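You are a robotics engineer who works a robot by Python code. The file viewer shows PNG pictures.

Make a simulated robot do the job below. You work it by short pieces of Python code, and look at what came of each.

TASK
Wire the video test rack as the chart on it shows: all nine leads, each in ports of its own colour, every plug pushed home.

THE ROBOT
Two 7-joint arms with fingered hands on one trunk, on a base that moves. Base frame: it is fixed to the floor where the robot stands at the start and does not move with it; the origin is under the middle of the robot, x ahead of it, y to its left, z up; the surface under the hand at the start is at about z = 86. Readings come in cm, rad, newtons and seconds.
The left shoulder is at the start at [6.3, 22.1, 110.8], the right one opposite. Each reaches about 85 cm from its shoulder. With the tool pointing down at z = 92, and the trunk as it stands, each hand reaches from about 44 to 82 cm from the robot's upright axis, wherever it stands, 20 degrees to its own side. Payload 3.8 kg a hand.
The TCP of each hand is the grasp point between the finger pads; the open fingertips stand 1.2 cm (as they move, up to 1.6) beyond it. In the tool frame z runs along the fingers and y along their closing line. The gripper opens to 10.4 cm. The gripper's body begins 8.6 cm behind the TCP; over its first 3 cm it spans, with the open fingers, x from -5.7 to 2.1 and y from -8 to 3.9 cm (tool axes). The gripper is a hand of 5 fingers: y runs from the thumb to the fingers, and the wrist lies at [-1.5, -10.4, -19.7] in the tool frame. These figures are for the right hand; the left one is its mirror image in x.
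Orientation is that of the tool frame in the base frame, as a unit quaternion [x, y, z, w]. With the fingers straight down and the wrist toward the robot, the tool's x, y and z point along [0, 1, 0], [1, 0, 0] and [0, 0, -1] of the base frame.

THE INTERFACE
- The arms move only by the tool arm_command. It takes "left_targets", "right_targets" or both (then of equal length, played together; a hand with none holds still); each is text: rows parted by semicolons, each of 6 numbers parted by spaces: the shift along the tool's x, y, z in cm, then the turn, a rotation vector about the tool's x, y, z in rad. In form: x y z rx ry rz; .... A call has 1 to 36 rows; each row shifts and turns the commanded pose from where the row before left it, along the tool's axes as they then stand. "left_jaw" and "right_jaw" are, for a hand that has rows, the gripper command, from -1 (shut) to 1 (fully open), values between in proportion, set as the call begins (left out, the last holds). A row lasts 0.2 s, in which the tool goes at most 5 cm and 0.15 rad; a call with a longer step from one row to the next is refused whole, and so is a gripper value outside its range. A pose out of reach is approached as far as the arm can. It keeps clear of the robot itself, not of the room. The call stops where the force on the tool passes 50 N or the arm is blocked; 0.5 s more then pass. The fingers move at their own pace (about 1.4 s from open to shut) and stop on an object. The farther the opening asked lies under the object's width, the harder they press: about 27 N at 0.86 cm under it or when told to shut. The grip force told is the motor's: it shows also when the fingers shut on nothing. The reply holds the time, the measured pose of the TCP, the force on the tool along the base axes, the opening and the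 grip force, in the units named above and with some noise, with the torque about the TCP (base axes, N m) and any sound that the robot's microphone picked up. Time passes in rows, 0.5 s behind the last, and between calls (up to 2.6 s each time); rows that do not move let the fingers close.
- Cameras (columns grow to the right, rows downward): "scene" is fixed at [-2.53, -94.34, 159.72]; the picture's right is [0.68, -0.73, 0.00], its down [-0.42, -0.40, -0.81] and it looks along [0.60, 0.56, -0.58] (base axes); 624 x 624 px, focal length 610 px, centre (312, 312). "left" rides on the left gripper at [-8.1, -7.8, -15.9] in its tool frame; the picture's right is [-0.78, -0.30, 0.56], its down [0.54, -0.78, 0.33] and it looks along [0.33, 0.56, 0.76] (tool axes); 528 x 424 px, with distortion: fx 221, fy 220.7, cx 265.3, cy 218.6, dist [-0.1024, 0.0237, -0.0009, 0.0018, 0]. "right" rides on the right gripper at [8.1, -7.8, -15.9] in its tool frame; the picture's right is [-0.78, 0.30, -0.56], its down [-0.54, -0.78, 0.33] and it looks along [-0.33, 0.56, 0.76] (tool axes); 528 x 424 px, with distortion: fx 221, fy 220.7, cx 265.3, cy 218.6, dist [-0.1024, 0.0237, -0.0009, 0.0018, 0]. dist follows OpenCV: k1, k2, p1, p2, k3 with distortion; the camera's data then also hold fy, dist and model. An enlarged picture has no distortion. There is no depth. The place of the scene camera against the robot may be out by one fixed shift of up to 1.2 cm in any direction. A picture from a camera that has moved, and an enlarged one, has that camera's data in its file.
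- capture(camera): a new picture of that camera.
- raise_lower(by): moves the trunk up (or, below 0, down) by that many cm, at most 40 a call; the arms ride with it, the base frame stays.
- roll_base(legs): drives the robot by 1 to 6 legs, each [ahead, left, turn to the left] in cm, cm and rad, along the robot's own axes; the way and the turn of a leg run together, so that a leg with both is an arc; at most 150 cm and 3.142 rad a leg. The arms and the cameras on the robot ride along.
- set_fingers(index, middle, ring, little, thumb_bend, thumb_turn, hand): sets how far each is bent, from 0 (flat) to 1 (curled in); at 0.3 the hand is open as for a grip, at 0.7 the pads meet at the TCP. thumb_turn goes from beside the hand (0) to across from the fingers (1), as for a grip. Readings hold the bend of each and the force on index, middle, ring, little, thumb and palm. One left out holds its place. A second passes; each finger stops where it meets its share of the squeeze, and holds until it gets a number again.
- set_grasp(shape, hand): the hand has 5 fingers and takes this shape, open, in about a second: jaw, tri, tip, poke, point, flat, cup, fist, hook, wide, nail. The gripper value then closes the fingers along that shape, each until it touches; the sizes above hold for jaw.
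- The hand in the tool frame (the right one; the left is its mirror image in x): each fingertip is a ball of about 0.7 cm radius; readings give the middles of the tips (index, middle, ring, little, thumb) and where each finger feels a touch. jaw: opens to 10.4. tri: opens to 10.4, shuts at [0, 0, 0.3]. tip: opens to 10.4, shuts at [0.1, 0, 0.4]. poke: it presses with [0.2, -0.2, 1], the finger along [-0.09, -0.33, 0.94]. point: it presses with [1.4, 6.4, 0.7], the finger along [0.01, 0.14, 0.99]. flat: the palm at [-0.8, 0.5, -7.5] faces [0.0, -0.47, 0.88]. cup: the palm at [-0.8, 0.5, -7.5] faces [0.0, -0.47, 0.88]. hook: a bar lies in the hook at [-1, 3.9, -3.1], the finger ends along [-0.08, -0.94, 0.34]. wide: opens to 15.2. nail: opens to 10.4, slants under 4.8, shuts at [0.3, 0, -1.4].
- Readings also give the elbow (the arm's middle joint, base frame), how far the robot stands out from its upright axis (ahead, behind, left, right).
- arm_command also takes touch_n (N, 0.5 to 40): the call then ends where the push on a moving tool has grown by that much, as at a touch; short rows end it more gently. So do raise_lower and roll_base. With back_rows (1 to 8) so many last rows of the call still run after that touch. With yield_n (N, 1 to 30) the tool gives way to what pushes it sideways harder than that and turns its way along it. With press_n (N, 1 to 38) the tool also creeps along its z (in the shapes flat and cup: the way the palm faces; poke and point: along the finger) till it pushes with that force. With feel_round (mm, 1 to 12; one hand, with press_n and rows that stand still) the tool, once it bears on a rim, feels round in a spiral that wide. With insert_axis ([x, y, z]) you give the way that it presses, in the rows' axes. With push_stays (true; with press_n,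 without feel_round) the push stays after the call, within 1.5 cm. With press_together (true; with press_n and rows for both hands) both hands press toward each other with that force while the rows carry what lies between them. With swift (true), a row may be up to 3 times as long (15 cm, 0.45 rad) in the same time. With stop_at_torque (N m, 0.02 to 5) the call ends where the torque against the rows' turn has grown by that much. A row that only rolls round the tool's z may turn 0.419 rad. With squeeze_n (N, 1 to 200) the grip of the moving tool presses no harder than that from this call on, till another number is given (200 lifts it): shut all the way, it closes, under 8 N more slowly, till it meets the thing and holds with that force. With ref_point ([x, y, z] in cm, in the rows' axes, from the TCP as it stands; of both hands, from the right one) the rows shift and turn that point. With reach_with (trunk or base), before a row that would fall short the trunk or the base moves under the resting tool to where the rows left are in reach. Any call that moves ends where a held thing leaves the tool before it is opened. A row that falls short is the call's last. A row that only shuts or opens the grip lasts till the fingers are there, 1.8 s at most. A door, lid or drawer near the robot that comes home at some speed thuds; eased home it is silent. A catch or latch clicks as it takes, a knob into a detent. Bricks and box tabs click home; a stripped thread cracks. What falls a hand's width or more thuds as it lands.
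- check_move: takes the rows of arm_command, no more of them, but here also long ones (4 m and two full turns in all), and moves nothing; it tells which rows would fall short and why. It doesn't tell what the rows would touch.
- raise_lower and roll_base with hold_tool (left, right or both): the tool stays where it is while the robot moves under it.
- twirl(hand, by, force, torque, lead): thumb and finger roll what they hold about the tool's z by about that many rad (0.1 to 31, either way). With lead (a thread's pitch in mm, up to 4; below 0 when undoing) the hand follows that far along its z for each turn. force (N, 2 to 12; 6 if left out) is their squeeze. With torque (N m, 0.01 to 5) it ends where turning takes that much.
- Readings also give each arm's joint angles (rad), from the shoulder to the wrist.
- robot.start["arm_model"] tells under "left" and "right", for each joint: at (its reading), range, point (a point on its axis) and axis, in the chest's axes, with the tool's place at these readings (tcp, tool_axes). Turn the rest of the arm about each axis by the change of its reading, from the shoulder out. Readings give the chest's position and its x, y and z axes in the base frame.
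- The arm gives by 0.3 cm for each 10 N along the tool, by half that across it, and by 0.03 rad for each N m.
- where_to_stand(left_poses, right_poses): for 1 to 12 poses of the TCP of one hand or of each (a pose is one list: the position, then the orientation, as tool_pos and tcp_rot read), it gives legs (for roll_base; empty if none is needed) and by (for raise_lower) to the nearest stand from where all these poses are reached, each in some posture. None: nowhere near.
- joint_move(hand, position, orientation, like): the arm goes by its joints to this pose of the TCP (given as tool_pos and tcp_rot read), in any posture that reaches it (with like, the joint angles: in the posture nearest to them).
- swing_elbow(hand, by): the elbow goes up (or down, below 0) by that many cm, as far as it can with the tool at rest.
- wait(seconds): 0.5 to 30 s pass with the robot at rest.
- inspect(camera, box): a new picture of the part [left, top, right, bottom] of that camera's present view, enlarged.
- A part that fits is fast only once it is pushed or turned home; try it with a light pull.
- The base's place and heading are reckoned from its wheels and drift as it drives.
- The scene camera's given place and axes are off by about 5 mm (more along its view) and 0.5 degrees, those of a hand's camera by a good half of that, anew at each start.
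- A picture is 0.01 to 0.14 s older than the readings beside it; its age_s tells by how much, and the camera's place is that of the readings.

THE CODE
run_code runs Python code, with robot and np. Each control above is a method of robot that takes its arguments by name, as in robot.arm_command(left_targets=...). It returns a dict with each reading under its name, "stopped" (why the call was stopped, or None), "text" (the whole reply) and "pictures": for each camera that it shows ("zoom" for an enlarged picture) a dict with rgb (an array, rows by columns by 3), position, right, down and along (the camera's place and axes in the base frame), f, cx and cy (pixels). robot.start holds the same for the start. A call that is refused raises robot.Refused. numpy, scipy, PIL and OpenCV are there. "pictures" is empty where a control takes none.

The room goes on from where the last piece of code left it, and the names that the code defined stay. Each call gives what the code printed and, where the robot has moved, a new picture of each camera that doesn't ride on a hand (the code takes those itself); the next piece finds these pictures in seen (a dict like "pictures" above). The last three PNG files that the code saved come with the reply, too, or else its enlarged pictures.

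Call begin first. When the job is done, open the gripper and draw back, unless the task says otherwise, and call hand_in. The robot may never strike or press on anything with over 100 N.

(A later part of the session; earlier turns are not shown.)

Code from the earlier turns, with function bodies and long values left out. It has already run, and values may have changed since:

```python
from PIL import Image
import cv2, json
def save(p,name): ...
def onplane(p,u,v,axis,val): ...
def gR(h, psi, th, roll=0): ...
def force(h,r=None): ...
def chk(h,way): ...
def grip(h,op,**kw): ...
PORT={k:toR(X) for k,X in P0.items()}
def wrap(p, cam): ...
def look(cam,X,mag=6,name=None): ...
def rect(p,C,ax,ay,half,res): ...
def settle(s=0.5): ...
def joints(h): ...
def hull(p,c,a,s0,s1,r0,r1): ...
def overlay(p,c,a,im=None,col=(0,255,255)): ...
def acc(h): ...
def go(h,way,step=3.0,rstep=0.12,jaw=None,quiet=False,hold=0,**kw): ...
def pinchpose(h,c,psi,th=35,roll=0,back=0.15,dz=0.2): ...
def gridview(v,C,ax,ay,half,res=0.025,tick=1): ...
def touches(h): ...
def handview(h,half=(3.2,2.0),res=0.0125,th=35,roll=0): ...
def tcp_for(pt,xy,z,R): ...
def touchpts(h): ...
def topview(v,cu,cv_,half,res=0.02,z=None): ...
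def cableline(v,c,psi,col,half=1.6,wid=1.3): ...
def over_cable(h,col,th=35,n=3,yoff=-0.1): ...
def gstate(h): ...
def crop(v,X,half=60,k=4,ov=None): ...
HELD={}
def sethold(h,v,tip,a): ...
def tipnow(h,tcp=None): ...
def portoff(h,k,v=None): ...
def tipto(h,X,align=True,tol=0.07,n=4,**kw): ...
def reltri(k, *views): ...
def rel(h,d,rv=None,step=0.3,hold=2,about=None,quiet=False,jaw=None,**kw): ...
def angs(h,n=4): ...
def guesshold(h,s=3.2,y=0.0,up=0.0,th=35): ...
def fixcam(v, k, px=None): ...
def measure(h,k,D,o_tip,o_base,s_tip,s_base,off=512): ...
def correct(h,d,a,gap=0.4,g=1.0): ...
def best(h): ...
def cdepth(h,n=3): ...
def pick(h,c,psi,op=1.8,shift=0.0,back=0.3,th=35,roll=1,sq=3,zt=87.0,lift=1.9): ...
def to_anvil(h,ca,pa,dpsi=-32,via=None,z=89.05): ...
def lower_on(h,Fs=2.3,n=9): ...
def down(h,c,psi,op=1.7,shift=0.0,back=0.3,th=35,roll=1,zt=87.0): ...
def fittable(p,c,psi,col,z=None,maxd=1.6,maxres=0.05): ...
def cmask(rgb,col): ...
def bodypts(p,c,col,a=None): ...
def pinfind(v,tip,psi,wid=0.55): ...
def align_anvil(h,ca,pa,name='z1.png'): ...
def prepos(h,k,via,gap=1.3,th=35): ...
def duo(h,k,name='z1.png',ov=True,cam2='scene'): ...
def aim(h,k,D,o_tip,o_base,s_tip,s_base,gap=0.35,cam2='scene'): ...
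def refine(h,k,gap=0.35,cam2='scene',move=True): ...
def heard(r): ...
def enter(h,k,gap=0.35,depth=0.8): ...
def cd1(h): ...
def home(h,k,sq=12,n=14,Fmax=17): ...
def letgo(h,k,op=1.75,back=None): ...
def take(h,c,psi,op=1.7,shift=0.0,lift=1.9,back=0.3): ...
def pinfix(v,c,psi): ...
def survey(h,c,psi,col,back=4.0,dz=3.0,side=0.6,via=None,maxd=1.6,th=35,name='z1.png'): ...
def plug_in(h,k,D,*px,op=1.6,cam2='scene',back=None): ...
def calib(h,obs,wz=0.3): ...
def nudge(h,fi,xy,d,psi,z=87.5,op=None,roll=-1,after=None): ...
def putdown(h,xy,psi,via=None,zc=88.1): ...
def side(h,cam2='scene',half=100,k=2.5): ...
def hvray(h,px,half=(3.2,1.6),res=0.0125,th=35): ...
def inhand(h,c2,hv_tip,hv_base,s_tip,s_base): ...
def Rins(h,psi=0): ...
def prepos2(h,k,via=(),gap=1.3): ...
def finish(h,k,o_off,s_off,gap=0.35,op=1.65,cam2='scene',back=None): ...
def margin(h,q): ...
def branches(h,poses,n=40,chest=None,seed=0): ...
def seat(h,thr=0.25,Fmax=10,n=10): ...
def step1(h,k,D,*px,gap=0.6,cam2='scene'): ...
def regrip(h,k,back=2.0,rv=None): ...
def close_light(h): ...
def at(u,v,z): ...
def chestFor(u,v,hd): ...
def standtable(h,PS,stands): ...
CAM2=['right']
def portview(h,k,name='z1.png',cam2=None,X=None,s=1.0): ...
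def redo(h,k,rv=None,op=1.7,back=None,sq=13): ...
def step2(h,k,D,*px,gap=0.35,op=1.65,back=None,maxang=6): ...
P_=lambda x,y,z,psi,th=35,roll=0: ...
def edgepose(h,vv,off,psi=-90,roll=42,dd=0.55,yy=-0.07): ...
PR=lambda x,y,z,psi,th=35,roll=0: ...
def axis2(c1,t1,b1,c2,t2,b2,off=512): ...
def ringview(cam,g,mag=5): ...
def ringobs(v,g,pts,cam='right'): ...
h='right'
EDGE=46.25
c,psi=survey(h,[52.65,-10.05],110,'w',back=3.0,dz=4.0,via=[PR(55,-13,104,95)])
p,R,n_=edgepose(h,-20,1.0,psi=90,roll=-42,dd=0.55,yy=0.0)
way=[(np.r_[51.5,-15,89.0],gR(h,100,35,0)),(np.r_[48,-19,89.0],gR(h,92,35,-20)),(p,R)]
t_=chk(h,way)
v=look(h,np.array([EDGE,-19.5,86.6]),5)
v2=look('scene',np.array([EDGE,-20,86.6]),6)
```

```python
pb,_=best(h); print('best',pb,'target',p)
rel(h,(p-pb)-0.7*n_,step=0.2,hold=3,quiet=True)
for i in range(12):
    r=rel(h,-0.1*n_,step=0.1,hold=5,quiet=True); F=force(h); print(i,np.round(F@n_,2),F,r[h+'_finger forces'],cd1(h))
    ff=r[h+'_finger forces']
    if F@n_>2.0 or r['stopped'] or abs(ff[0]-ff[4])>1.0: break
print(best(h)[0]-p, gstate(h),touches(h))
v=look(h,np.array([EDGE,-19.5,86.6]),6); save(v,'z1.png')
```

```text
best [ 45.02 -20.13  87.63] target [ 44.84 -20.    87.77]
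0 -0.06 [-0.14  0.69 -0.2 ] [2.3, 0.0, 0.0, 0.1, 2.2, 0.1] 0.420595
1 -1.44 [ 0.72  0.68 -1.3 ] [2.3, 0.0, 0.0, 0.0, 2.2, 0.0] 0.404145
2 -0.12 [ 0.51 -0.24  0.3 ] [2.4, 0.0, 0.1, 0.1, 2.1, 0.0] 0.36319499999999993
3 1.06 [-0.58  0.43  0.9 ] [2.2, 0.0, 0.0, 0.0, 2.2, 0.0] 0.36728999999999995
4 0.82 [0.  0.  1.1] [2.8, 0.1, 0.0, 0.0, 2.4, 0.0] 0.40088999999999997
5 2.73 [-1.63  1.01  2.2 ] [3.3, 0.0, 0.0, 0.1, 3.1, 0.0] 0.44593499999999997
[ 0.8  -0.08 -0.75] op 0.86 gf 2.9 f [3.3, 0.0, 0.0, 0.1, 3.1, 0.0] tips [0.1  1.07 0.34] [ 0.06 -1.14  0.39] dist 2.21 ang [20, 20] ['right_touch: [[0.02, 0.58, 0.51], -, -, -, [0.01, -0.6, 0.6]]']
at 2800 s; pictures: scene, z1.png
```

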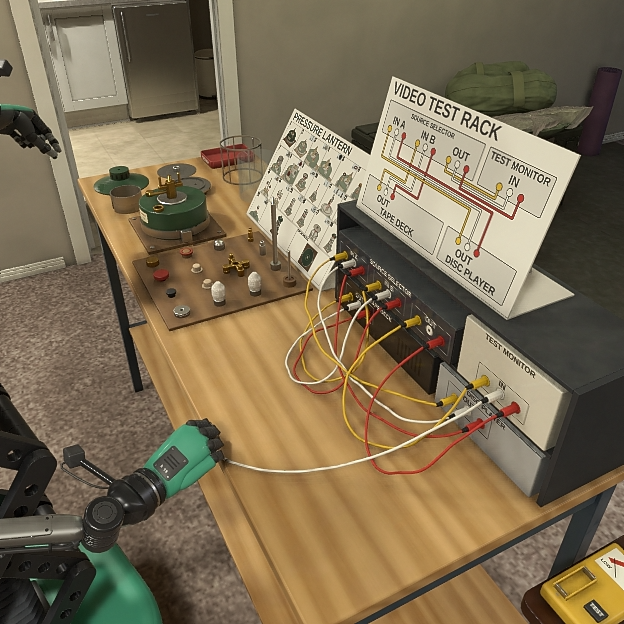

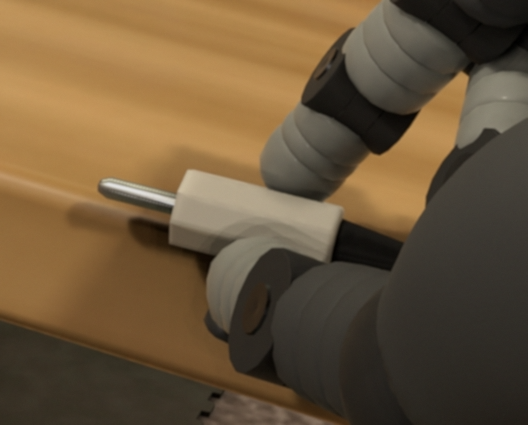

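```python
for i in range(9):
    r=rel(h,-0.08*n_,step=0.08,hold=5,quiet=True); F=force(h); cd=cdepth(h,3); print(i,np.round(F@n_,2),F,cd,gstate(h))
    if cd is None or cd<0.25 or F@n_>8 or r['stopped']: break
r=rel(h,1.2*n_,step=0.2,hold=2,quiet=True); cd=cdepth(h,4); print(' seated',gstate(h),cd)
v=look(h,np.array([EDGE,-19.5,86.6])+1.2*n_,6); save(v,'z2.png')
```

```text
0 4.25 [-3.13 -0.15  2.9 ] 0.4097799999999999 op 0.85 gf 3.2 f [3.5, 0.0, 0.0, 0.0, 3.8, 0.0] tips [0.1  1.07 0.34] [ 0.06 -1.14  0.39] dist 2.21 ang [16, 7]
1 4.81 [-3.64  0.09  3.2 ] 0.42401333333333335 op 0.83 gf 3.0 f [3.4, 0.1, 0.0, 0.1, 3.9, 0.0] tips [0.1  1.07 0.34] [ 0.02 -1.12  0.25] dist 2.19 ang [26, 25]
2 7.07 [-4.9  -0.25  5.1 ] 0.350665 op 0.83 gf 2.7 f [4.0, 0.0, 0.0, 0.1, 4.7, 0.0] tips [0.1  1.07 0.34] [ 0.02 -1.12  0.25] dist 2.19 ang [18, 16]
3 5.89 [-3.69 -0.35  4.6 ] 0.33697999999999995 op 0.83 gf 3.0 f [3.5, 0.0, 0.1, 0.2, 4.5, 0.1] tips [0.14 1.2  0.41] [ 0.08 -1.16  0.27] dist 2.36 ang [14, 8]
4 5.83 [-4.38 -1.12  3.9 ] 0.2507983333333333 op 0.83 gf 3.3 f [3.7, 0.0, 0.1, 0.0, 4.8, 0.1] tips [0.14 1.2  0.41] [ 0.08 -1.16  0.27] dist 2.36 ang [-7, 9]
5 5.94 [-4.43 -0.08  4.  ] 0.30464 op 0.83 gf 3.5 f [3.8, 0.0, 0.1, 0.0, 2.7, 0.0] tips [0.06 1.28 0.37] [-0.05 -1.05  0.27] dist 2.33 ang [4, 9]
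6 4.17 [-0.9   0.74  4.8 ] 0.2840133333333333 op 0.90 gf 3.0 f [4.0, 0.0, 0.1, 0.0, 2.7, 0.1] tips [0.06 1.28 0.37] [ 0.11 -1.09  0.31] dist 2.37 ang [-3, 15]
7 2.31 [ 1.21 -0.42  4.2 ] 0.22268166666666664 op 0.85 gf 2.6 f [4.3, 0.0, 0.0, 0.1, 1.6, 0.0] tips [0.06 1.35 0.48] [ 0.16 -1.01  0.28] dist 2.37 ang [-10, 5]
 seated op 1.02 gf 2.7 f [2.9, 0.0, 0.0, 0.1, 2.8, 0.0] tips [0.17 1.26 0.35] [ 0.14 -1.03  0.34] dist 2.29 ang [14, -3] 0.21594124999999997
at 2827 s; pictures: scene, z2.png
```

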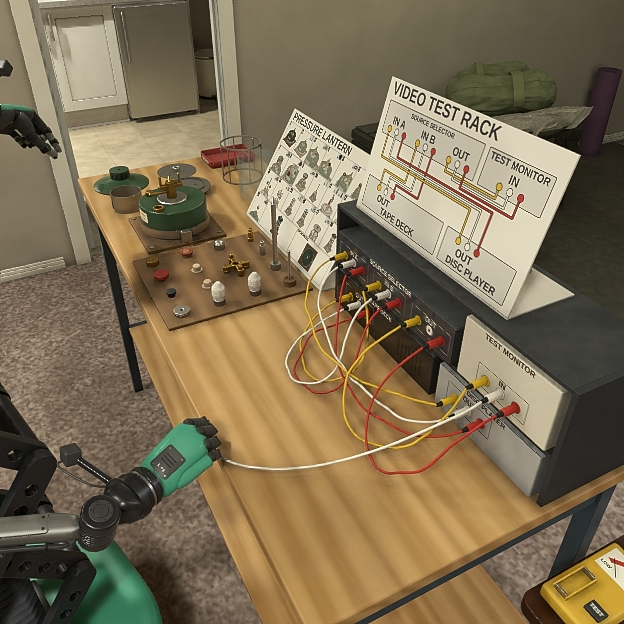

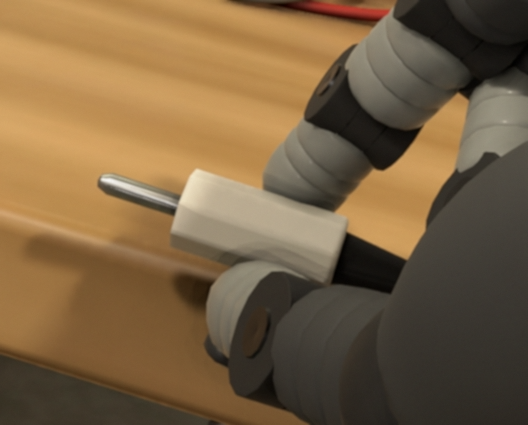

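```python
r=go(h,[(np.r_[48,-19,89.2],gR(h,92,35,-20)),(np.r_[52,-18,89.5],gR(h,95,35,0))],step=0.5,rstep=0.045,hold=2)
grip(h,0.3,squeeze_n=6); settle(0.6); print(gstate(h),cdepth(h,3)); joints(h)
way=[PR(56,-19,97,78),PR(63,-22,102.5,48),PR(70,-25,102.5,18),PR(74,-26,101.5,5,37)]
t_=chk(h,way); print(t_[:150]); assert t_.startswith('every row')
r=go(h,way,step=0.7,rstep=0.05,hold=2); print(gstate(h),cdepth(h,2)); joints(h)
```

```text
right p [ 51.85 -18.05  89.52] F [ 0.23 -0.34  0.1 ] op 1.08 gf 2.8 stop None err [-0.15 -0.05  0.02] 0.31
op 1.05 gf 2.9 f [2.6, 0.0, 0.0, 0.0, 2.6, 0.0] tips [0.17 1.26 0.35] [ 0.05 -1.11  0.33] dist 2.37 ang [14, -9] 0.29100166666666666
   q [-0.61  0.84  0.35  2.1   1.23 -0.72  0.38] elbow [ 11.9  -43.14 108.68] chest z 125.2
every row is in reach
right fingertips at the last pose, as now bent (base frame): [[60.5, -51.2, 101.2], [56.9, -48.7, 105.2], [55.2, -47.9, 104.8], 
right p [ 73.88 -25.96 101.46] F [-0.73 -0.04 -0.5 ] op 0.81 gf 2.9 stop None err [-0.12  0.04 -0.04] 0.34
op 0.81 gf 2.9 f [2.5, 0.1, 0.1, 0.0, 2.5, 0.0] tips [0.17 1.26 0.35] [ 0.06 -1.18  0.27] dist 2.44 ang [2, 2] 0.29671250000000005
   q [ 0.52  0.59 -0.22  1.7  -0.15 -1.68  2.  ] elbow [ 32.65 -30.7  104.21] chest z 125.2
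at 2846 s; pictures: scene
```

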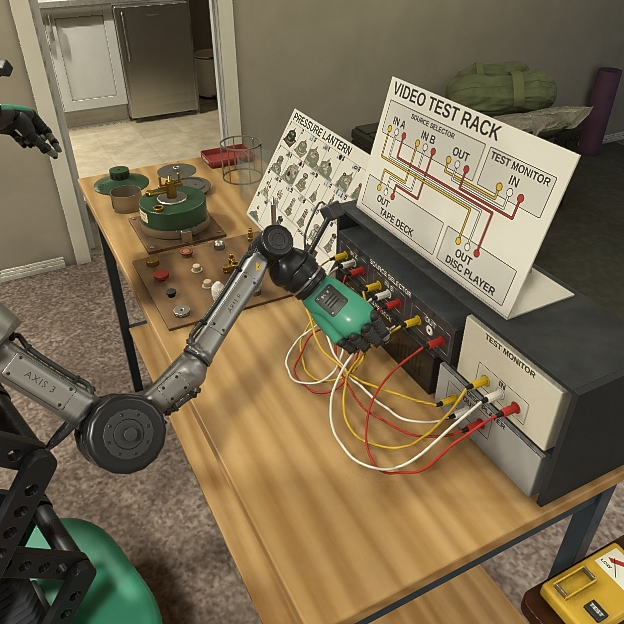

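```python
p,R,n_=edgepose(h,-20,1.0,psi=90,roll=-42,dd=0.45,yy=0.04); print(p)
way=[PR(70,-25,102.5,18),PR(63,-22,102.5,48),PR(56,-19,97,78),(np.r_[52,-18.5,90],gR(h,92,35,0)),(np.r_[48,-19.5,89.2],gR(h,91,35,-20)),(p+0.3*n_,R)]
r=go(h,way,step=0.7,rstep=0.045,hold=3); print(gstate(h),cdepth(h,3)); joints(h)
pb,_=best(h); rel(h,(p-pb)-0.6*n_,step=0.2,hold=3,quiet=True)
for i in range(12):
    r=rel(h,-0.1*n_,step=0.1,hold=5,quiet=True); F=force(h); ff=r[h+'_finger forces']; print(i,np.round(F@n_,2),F,ff,cd1(h))
    if F@n_>2.0 or r['stopped'] or abs(ff[0]-ff[4])>1.0: break
print(best(h)[0]-p, gstate(h),touches(h))
v=look(h,np.array([EDGE,-19.5,86.6]),6); save(v,'z1.png')
```

```text
[ 44.88 -20.    87.67]
right p [ 44.71 -19.93  87.91] F [ 0.44 -0.06 -0.1 ] op 0.8 gf 3.1 stop None err [0.04 0.07 0.02] 0.18
op 0.80 gf 3.1 f [2.6, 0.0, 0.0, 0.1, 2.6, 0.1] tips [0.17 1.26 0.35] [-0.07 -1.18  0.28] dist 2.45 ang [10, 0] 0.21779333333333334
   q [-0.77 -0.02  0.51  2.05  2.1  -0.7  -1.42] elbow [ -3.42 -24.71 103.15] chest z 125.31
0 0.16 [0.09 0.35 0.3 ] [2.7, 0.0, 0.0, 0.1, 2.6, 0.0] 0.233765
1 -0.32 [ 0.04 -0.41 -0.4 ] [2.7, 0.1, 0.0, 0.0, 2.6, 0.0] 0.225155
2 -0.1 [-0.07  0.19 -0.2 ] [2.7, 0.1, 0.1, 0.1, 2.8, 0.0] 0.18011
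3 0.19 [-0.95  0.3  -0.6 ] [2.5, 0.1, 0.1, 0.0, 2.6, 0.1] 0.32067
4 -1.19 [ 0.78 -1.   -0.9 ] [3.1, 0.1, 0.2, 0.0, 3.1, 0.1] 0.287875
5 0.35 [-0.63 -0.01 -0.1 ] [3.1, 0.1, 0.0, 0.1, 3.1, 0.1] 0.25711
6 1.11 [-0.54  0.34  1.  ] [3.7, 0.0, 0.0, 0.0, 3.1, 0.0] 0.28825999999999996
7 1.12 [-0.46  0.69  1.1 ] [3.4, 0.0, 0.0, 0.1, 3.1, 0.1] 0.22228499999999998
8 2.78 [-1.38  0.89  2.5 ] [4.2, 0.0, 0.0, 0.0, 3.7, 0.0] 0.27268499999999996
[ 0.97 -0.03 -0.96] op 0.88 gf 2.8 f [4.2, 0.0, 0.0, 0.0, 3.7, 0.0] tips [0.17 1.26 0.35] [-0.02 -1.06  0.33] dist 2.33 ang [14, -6] ['right_touch: [[0.07, 0.7, 0.46], -, -, -, [0.05, -0.45, 0.29]]']
at 2877 s; pictures: scene, z1.png
```

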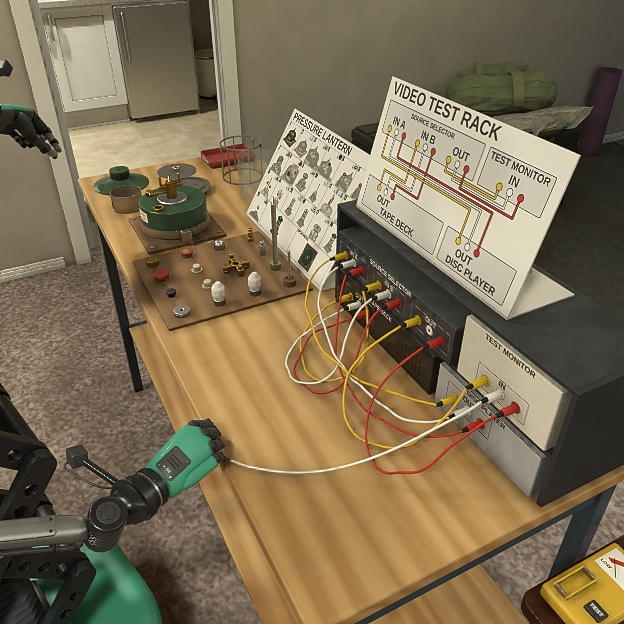

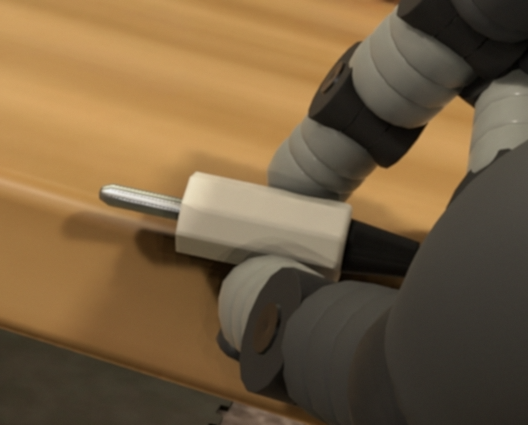

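```python
for i in range(2):
    r=rel(h,-0.08*n_,step=0.08,hold=5,quiet=True); F=force(h); cd=cdepth(h,5); print(i,np.round(F@n_,2),F,cd,gstate(h))
    if cd is None or cd<0.2 or F@n_>8 or r['stopped']: break
r=rel(h,1.2*n_,step=0.2,hold=2,quiet=True); cd=cdepth(h,8); print(' seated',gstate(h),cd)
v=look(h,np.array([EDGE,-19.5,86.6])+1.2*n_,6); save(v,'z2.png')
```

```text
0 1.24 [-0.85 -0.3   0.9 ] 0.139062 op 0.96 gf 3.1 f [3.2, 0.0, 0.0, 0.0, 2.3, 0.0] tips [0.1  1.34 0.43] [-0.02 -1.06  0.33] dist 2.41 ang [-13, -11]
 seated op 0.95 gf 2.8 f [2.7, 0.1, 0.0, 0.0, 2.7, 0.1] tips [0.11 1.18 0.39] [-0.01 -1.26  0.37] dist 2.44 ang [-7, -19] 0.14584937499999998
at 2887 s; pictures: scene, z2.png
```

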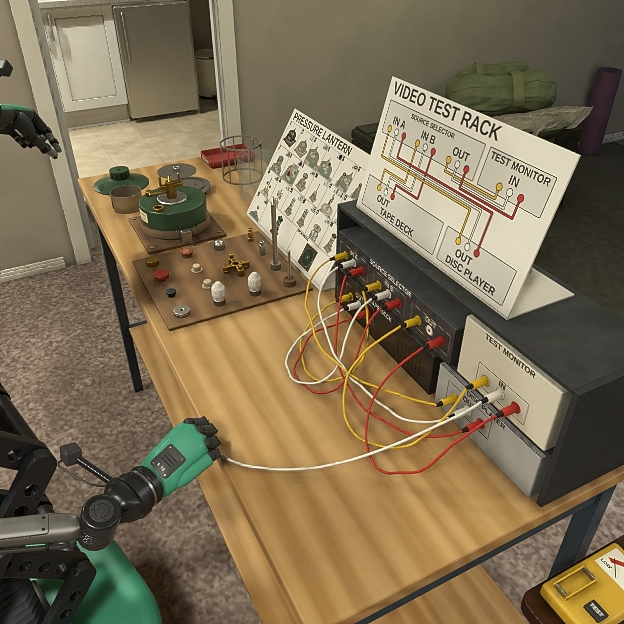

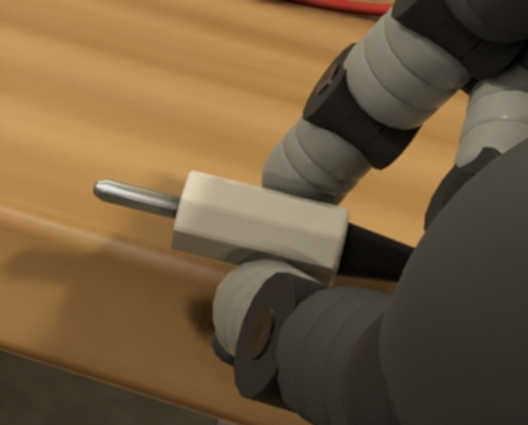

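```python
r=go(h,[(np.r_[48,-19,89.2],gR(h,92,35,-20)),(np.r_[52,-18,90],gR(h,92,35,0))],step=0.5,rstep=0.045,hold=2)
grip(h,0.3,squeeze_n=6)
r=go(h,[PR(56,-19,97,78),PR(63,-22,102.5,48),PR(70,-25,102.5,18),PR(74,-26,101.5,5,37)],step=0.7,rstep=0.05,hold=2); print(gstate(h),cdepth(h,4)); joints(h)
k='Ow'; CAM2[0]='scene'
prepos(h,k,via=[],gap=1.8,th=37); joints(h)
D=duo(h,k,cam2='scene')
```

```text
right p [ 51.85 -18.09  90.  ] F [ 0.12  0.57 -0.9 ] op 0.93 gf 3.5 stop None err [-0.15 -0.09  0.  ] 0.3
right p [ 74.17 -26.07 101.52] F [-0.11  0.6   0.9 ] op 0.89 gf 3.2 stop None err [ 0.17 -0.07  0.02] 0.23
op 0.89 gf 3.2 f [2.5, 0.0, 0.1, 0.0, 2.3, 0.1] tips [0.11 1.18 0.39] [ 0.07 -1.21  0.23] dist 2.40 ang [-4, -4] 0.1352575
   q [ 0.52  0.55 -0.18  1.69 -0.2  -1.67  1.95] elbow [ 32.94 -29.77 103.69] chest z 125.32
right p [ 78.79 -26.18  99.04] F [-0.72  1.13  0.2 ] op 0.89 gf 3.0 stop None err [ 0.12 -0.02 -0.08] 0.17
op 0.89 gf 3.0 f [2.4, 0.0, 0.1, 0.1, 2.5, 0.0] tips [0.11 1.18 0.39] [ 0.07 -1.21  0.23] dist 2.40 ang [-7, -10]
   q [ 0.67  0.46 -0.24  1.38 -0.28 -1.58  2.02] elbow [ 35.44 -26.62 105.22] chest z 125.32
at 2906 s; pictures: scene, z1.png
```

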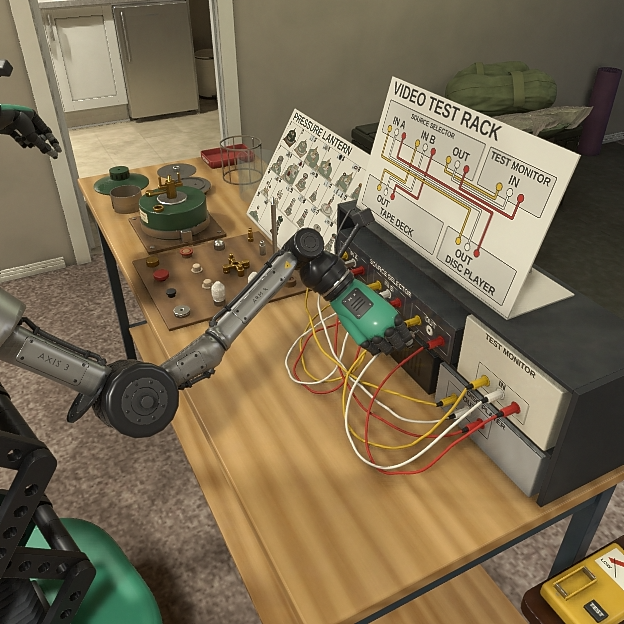

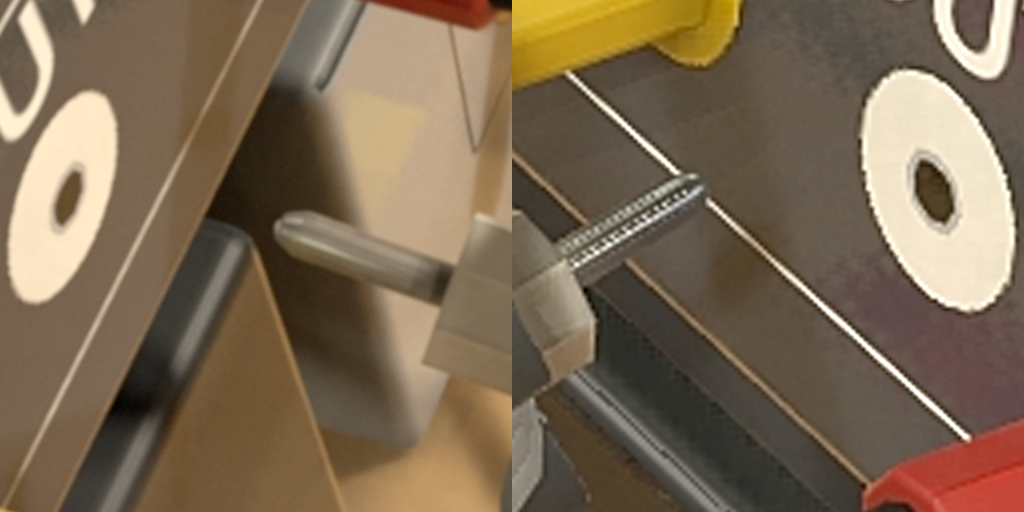

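```python
d,a=measure(h,k,D,(274,226),(447,286),(705,187),(570,266))
Rn=Rins(h); pn=PORT[k]+[1.45,0,0]-Rn@HELD[h][0]; print('final TCP',pn,'camera',pn+Rn@np.array([8.1,-7.8,-15.9]),'tilt',np.degrees(np.arcsin(Rn[0,2])))
# chart corners from scene + left cameras
s=wrap(robot.capture(camera='scene')['pictures']['scene'],'scene')
l=look('left',np.array([88,-20,115.]),2.5); save(l,'z2.png')
print([ (u_,onplane(s,508,318,0,u_)) for u_ in (84.5,86,88)])
```

```text
tip-hole [-1.97  0.08  0.67] miss 0.01 yaw 2.1 pitch 12.9 camfix [-0.18 -0.01 -0.08] [-0. -0. -0.]
in tool (array([ 3.02, -0.27,  1.16]), array([ 0.91, -0.03,  0.41]))
final TCP [ 81.91 -26.16  99.01] camera [ 83.11 -18.34 116.81] tilt 23.951205952411424
[(84.5, array([ 84.5 , -40.79, 111.02])), (86, array([ 86.  , -39.5 , 109.68])), (88, array([ 88.  , -37.78, 107.89]))]
at 2906 s; pictures: z2.png
```

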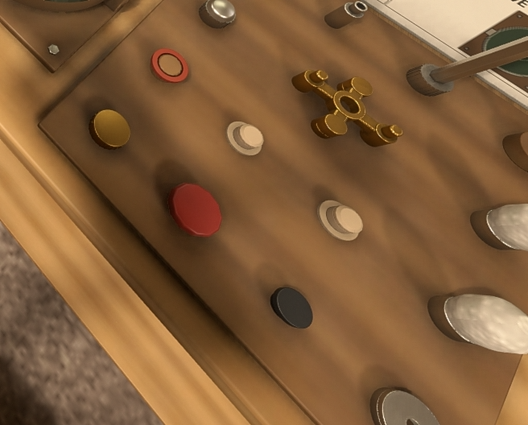

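```python
for u_ in (82.5,83.4,84.2): 
    top=onplane(s,578,391,0,u_); b=onplane(s,508,318,2,top[2]); t=onplane(s,580,155,1,b[1]); bl=onplane(s,356,205,2,top[2]); print(u_,'rack corner',top,'chart BR',b,'TR',t,'BL',bl)
r=robot.capture(camera='right'); Image.fromarray(r['pictures']['right']['rgb']).resize((1056,848)).save('z1.png')
v=look('scene',acc(h)[0]+acc(h)[1]@np.array([8.1,-7.8,-15.9]),4); save(v,'z2.png'); print(acc(h)[0]+acc(h)[1]@np.array([8.1,-7.8,-15.9]), (acc(h)[0]-v['position'])@v['along']/v['f'])
```

```text
82.5 rack corner [ 82.5  -55.34 110.26] chart BR [ 85.36 -40.05 110.26] TR [ 91.28 -40.05 132.92] BL [ 84.99   0.75 110.26]
83.4 rack corner [ 83.4  -54.78 109.41] chart BR [ 86.31 -39.24 109.41] TR [ 92.33 -39.24 132.45] BL [ 85.93   2.25 109.41]
84.2 rack corner [ 84.2  -54.29 108.65] chart BR [ 87.15 -38.51 108.65] TR [ 93.26 -38.51 132.04] BL [ 86.77   3.59 108.65]
[ 75.72 -18.35 116.6 ] 0.04078965731167827
at 2906 s; pictures: z1.png, z2.png
```

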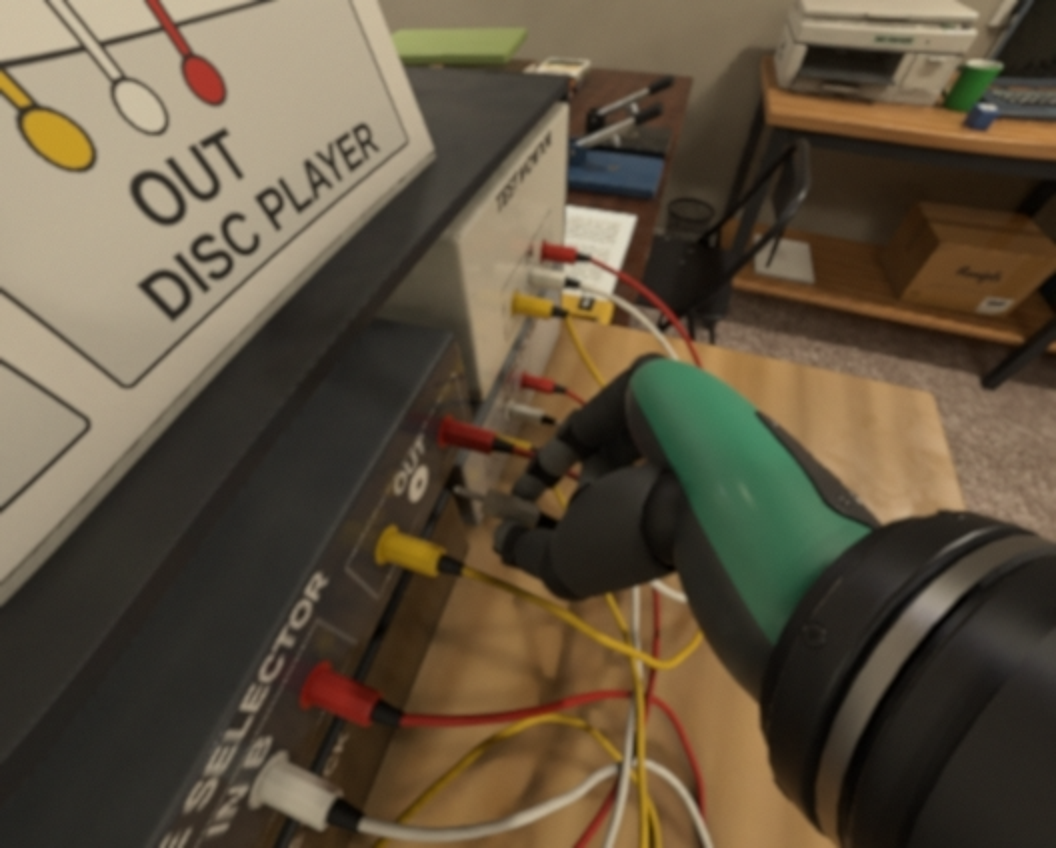

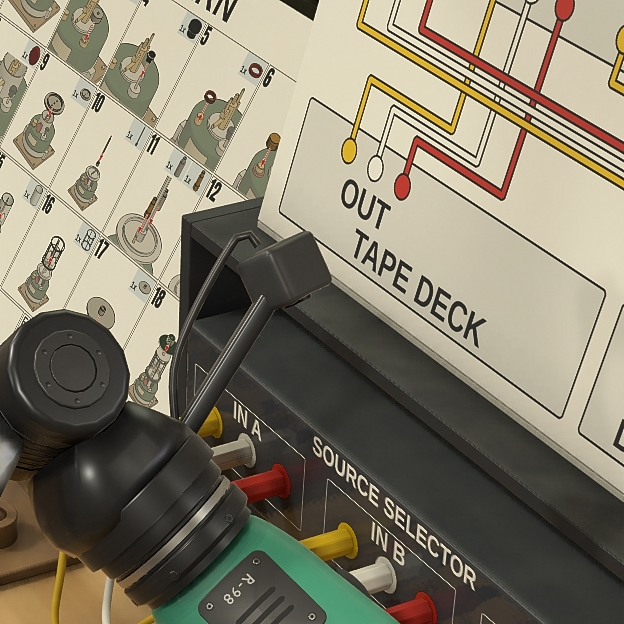

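```python
correct(h,d,a,gap=0.6,g=0.9); print(gstate(h)); joints(h); D=duo(h,k,cam2='scene')
```

```text
[ 79.65 -26.23  98.94] F [-0.28 -0.42  0.3 ] 2.5 2.4
op 0.89 gf 3.4 f [2.5, 0.1, 0.0, 0.0, 2.4, 0.0] tips [0.11 1.18 0.39] [ 0.07 -1.21  0.23] dist 2.40 ang [-21, -12]
   q [ 0.88  0.4  -0.27  1.1  -0.27 -1.67  1.9 ] elbow [ 39.25 -23.8  109.12] chest z 125.32
at 2908 s; pictures: scene, z1.png
```

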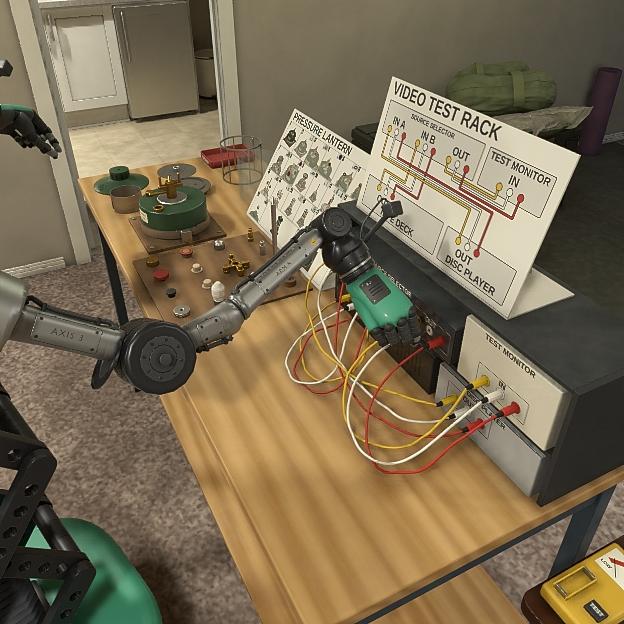

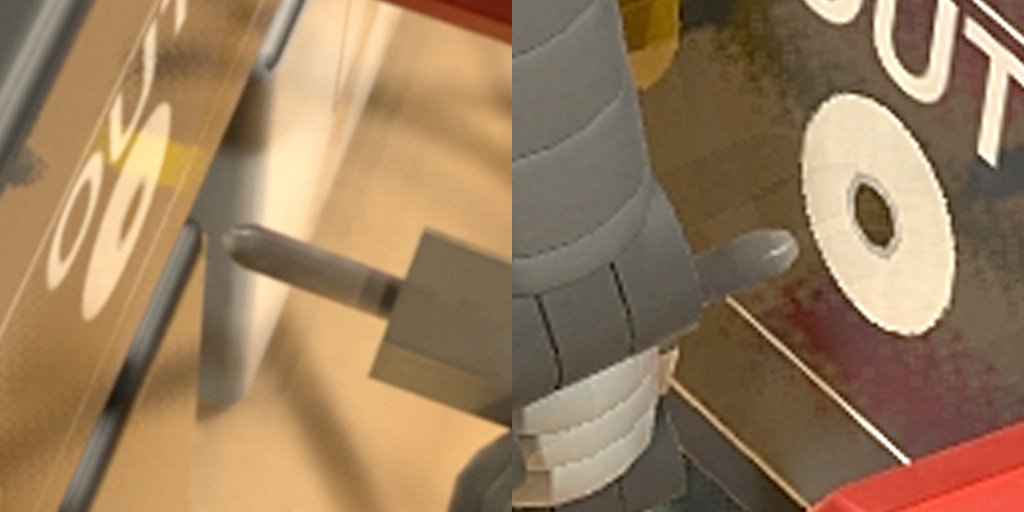

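```python
d=reltri(k,(D[0],(131,213),(222,241)),(D[1],(875,215),(796,245)))
a=axis2(D[0],(222,241),(397,298),D[1],(796,245),(700,278))
assert np.hypot(d[1],d[2])<0.3 and a[0]>0.994
rel(h,np.array([-0.35,0,0])-d,step=0.15,quiet=True); s=enter(h,k); joints(h)
if s>=0.55:
    ok=home(h,k,n=12); print('snap',ok,force(h),gstate(h))
```

```text
tip-hole [-0.71 -0.03  0.  ] res [-0.01 -0.01 -0.01  0.  ]
yaw 0.4 pitch -0.4
  depth -0.15 [-0.38 -0.13 -1.  ] 2.5 2.3
  depth 0.05 [-0.13  0.06  0.  ] 2.5 2.4
  depth 0.25 [-1.1  -0.49  0.1 ] 2.5 2.6
  depth 0.45 [-2.01 -0.61 -0.5 ] 3.0 2.8
  depth 0.65 [-3.04  0.2   0.1 ] 5.3 5.2
op 0.87 gf 5.8 f [5.3, 0.0, 0.0, 0.0, 5.2, 0.0] tips [0.11 1.18 0.39] [-0.05 -1.06  0.29] dist 2.25 ang [-15, -15] 0.11292750000000001
   q [ 0.94  0.38 -0.28  1.   -0.28 -1.62  1.9 ] elbow [ 39.97 -22.7  110.16] chest z 125.32
   [-3.02  1.05 -1.1 ] 10.8 11.0 0.12
   [-4.68  0.04 -0.2 ] 10.5 11.1 0.11
   [-5.29  0.57 -0.6 ] 10.4 11.0 0.13
   [-7.89  0.71 -1.4 ] 10.1 11.4 0.11
   [-10.41   0.03  -1.1 ] 11.3 11.1 0.06
   [-11.33   0.55  -1.1 ] 10.5 11.1 0.16
  ! ['heard: snap']
   [-9.26  1.6  -0.7 ] 10.1 11.1 0.23
snap True [-9.26  1.6  -0.7 ] op 0.78 gf 11.9 f [10.1, 0.0, 0.1, 0.1, 11.1, 0.0] tips [0.09 1.12 0.45] [ 0.12 -1.2   0.31] dist 2.32 ang [-2, -1]
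at 2931 s; pictures: scene, z2.png
```

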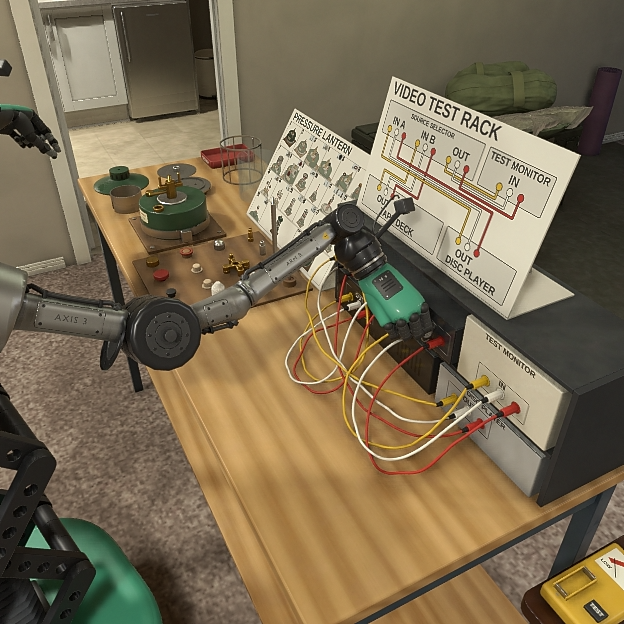

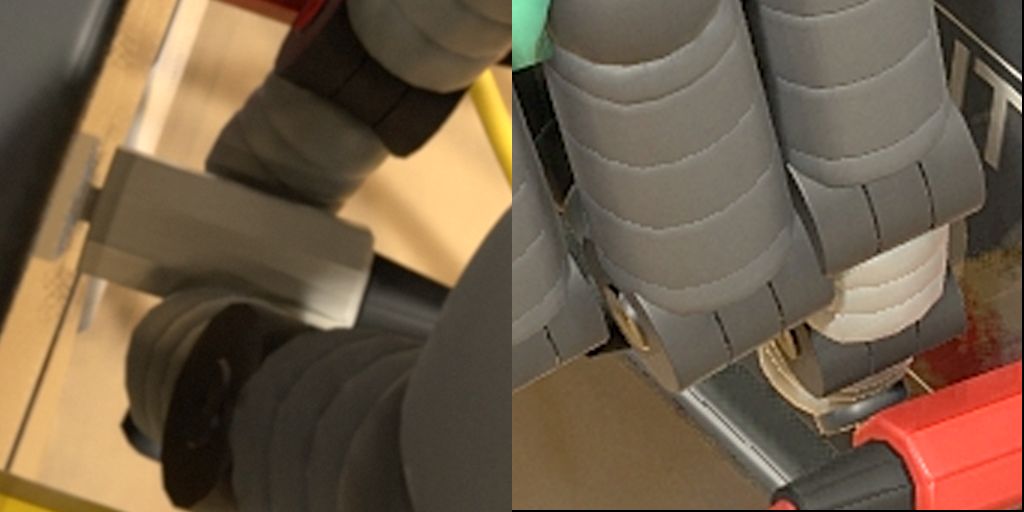

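```python
for i in range(3):
    r=rel(h,[0.12,0,0],step=0.06,hold=4,touch_n=10,quiet=True); F=force(h); print(F,gstate(h),heard(r))
    if F[0]<-13.5: break
portview(h,k,'z2.png');
```

```text
[-9.89  0.96 -0.4 ] op 0.77 gf 11.9 f [10.0, 0.0, 0.0, 0.0, 11.1, 0.0] tips [0.09 1.12 0.45] [ 0.12 -1.2   0.31] dist 2.32 ang [-10, -9] []
[-11.95   1.4   -1.1 ] op 0.77 gf 11.7 f [9.9, 0.1, 0.1, 0.0, 11.4, 0.0] tips [0.09 1.12 0.45] [ 0.12 -1.2   0.31] dist 2.32 ang [-15, -12] []
[-12.49   1.73  -1.  ] op 0.79 gf 12.3 f [9.9, 0.0, 0.0, 0.1, 11.6, 0.0] tips [0.09 1.12 0.45] [-0.01 -1.11  0.28] dist 2.24 ang [-8, -5] []
at 2935 s; pictures: scene, z2.png
```

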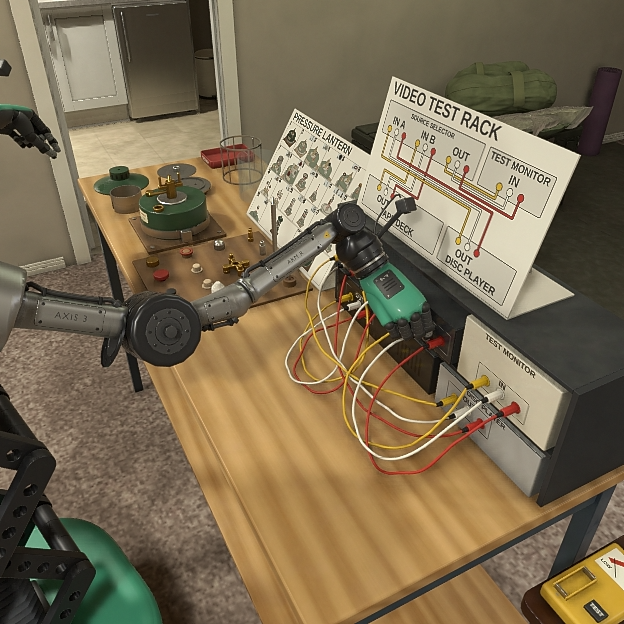

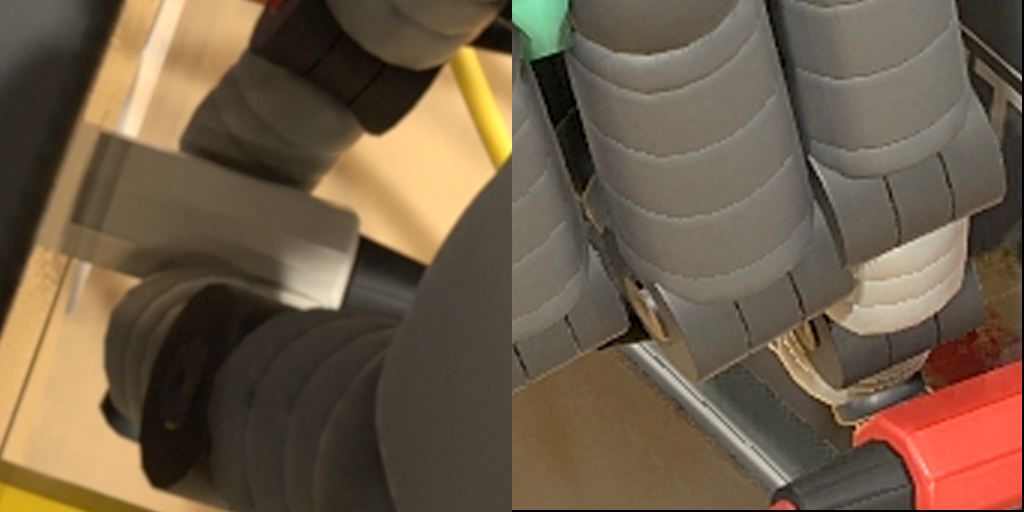

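```python
letgo(h,k,op=1.65); joints(h); print(acc(h)[0])
```

```text
open [0.59 0.74 0.1 ] [0.9, 0.1, 0.1, 0.1, 0.2, 0.0]
   q [ 0.85  0.42 -0.24  1.27 -0.27 -1.79  1.84] elbow [ 38.87 -24.53 108.22] chest z 125.21
[ 77.95 -26.32 102.62]
at 2942 s; pictures: scene, z3.png
```

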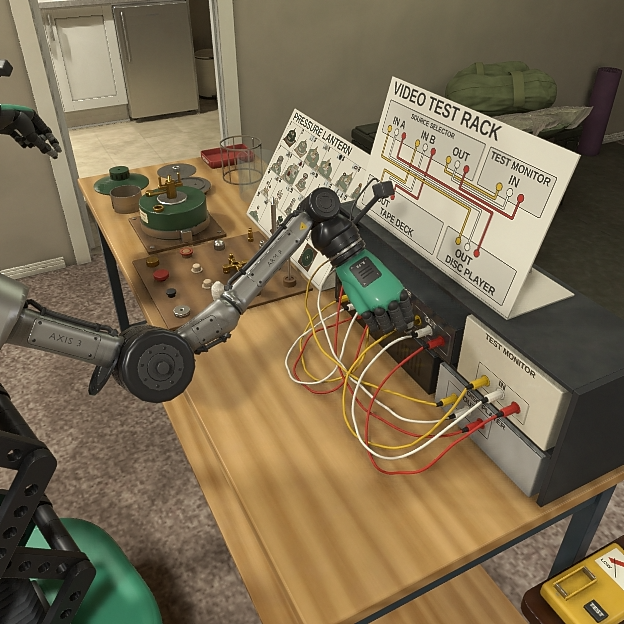

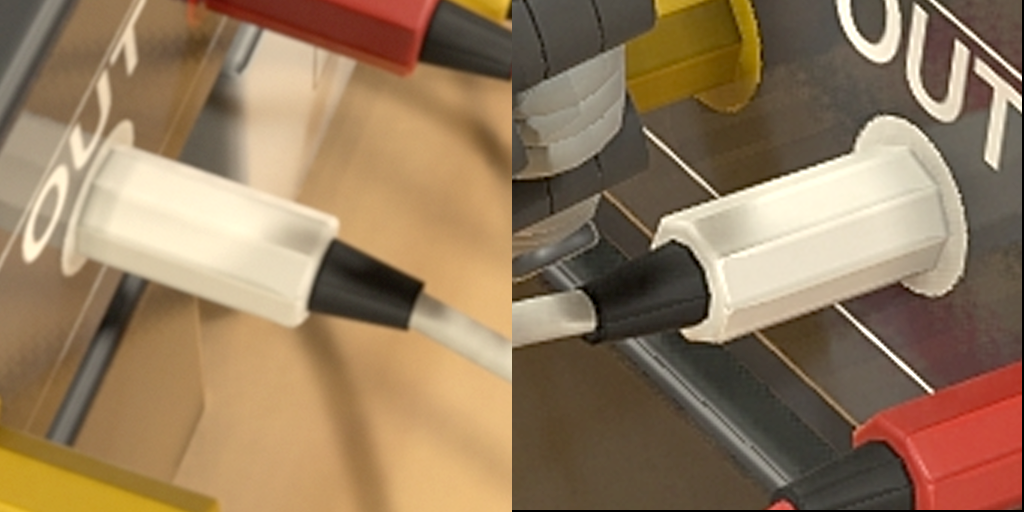

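```python
print({k_:np.round(PORT[k_],1).tolist() for k_ in PORT})
way=[PR(76.5,-27,105.5,0,20),PR(77.5,-27,105.5,0,13)]
t_=chk(h,way); print(t_[:120])
r=go(h,way,step=0.7,rstep=0.05,hold=3,touch_n=3); joints(h); p,R=acc(h); print('camera',p+R@np.array([8.1,-7.8,-15.9]))
def plugcrop(cam,k_,res=0.0125):
    X=PORT[k_]-[1.4,0,0]; v=look(cam,X,6); dv=X-v['position']; dv/=np.linalg.norm(dv)
    ax=np.array([1.,0,0]); ay=np.cross(dv,ax); ay/=np.linalg.norm(ay)
    im,_,_=rect(v,X,ax,ay,(2.4,1.3),res); im=im.copy()
    for uu in (0,-2.5):
        x=int(round((2.4+1.4+uu)/res)); cv2.line(im,(x,0),(x,14),(0,255,0),1); cv2.line(im,(x,im.shape[0]-14),(x,im.shape[0]),(0,255,0),1)
    cv2.putText(im,k_,(4,20),cv2.FONT_HERSHEY_SIMPLEX,0.7,(0,255,255),2); return im
def sheet(cam,groups,name):
    Image.fromarray(np.vstack([np.hstack([plugcrop(cam,g+c_) for c_ in 'ywr']) for g in groups])).save(name)
sheet(h,'OMDB','z1.png')
r=robot.capture(camera='right'); Image.fromarray(r['pictures']['right']['rgb']).resize((1056,848)).save('z2.png')
```

```text
{'Ay': [83.7, 1.8, 99.2], 'Aw': [83.7, -1.4, 99.2], 'Ar': [83.7, -4.6, 99.2], 'By': [83.7, -10.5, 99.2], 'Bw': [83.7, -13.7, 99.2], 'Br': [83.7, -16.9, 99.2], 'Oy': [83.7, -22.8, 99.2], 'Ow': [83.7, -26.0, 99.2], 'Or': [83.7, -29.2, 99.2], 'Ty': [83.7, -1.0, 91.0], 'Tw': [83.7, -4.2, 91.0], 'Tr': [83.7, -7.4, 91.0], 'Dy': [83.7, -34.6, 91.0], 'Dw': [83.7, -37.8, 91.0], 'Dr': [83.7, -40.9, 91.0], 'My': [83.7, -40.0, 99.2], 'Mw': [83.7, -43.2, 99.2], 'Mr': [83.7, -46.4, 99.2]}
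every row is in reach
right fingertips at the last pose, as now bent (base frame): [[63.2, -53.6, 105.0], [61.8, -51.2, 
right p [ 77.37 -26.93 105.48] F [ 0.48 -0.47  0.6 ] op 1.57 gf 0.1 stop None err [-0.13  0.07 -0.02] 0.35
   q [ 1.03  0.41 -0.26  1.09 -0.23 -1.9   1.64] elbow [ 41.18 -23.77 112.25] chest z 125.21
camera [ 81.62 -19.17 122.83]
at 2945 s; pictures: scene, z1.png, z2.png
```

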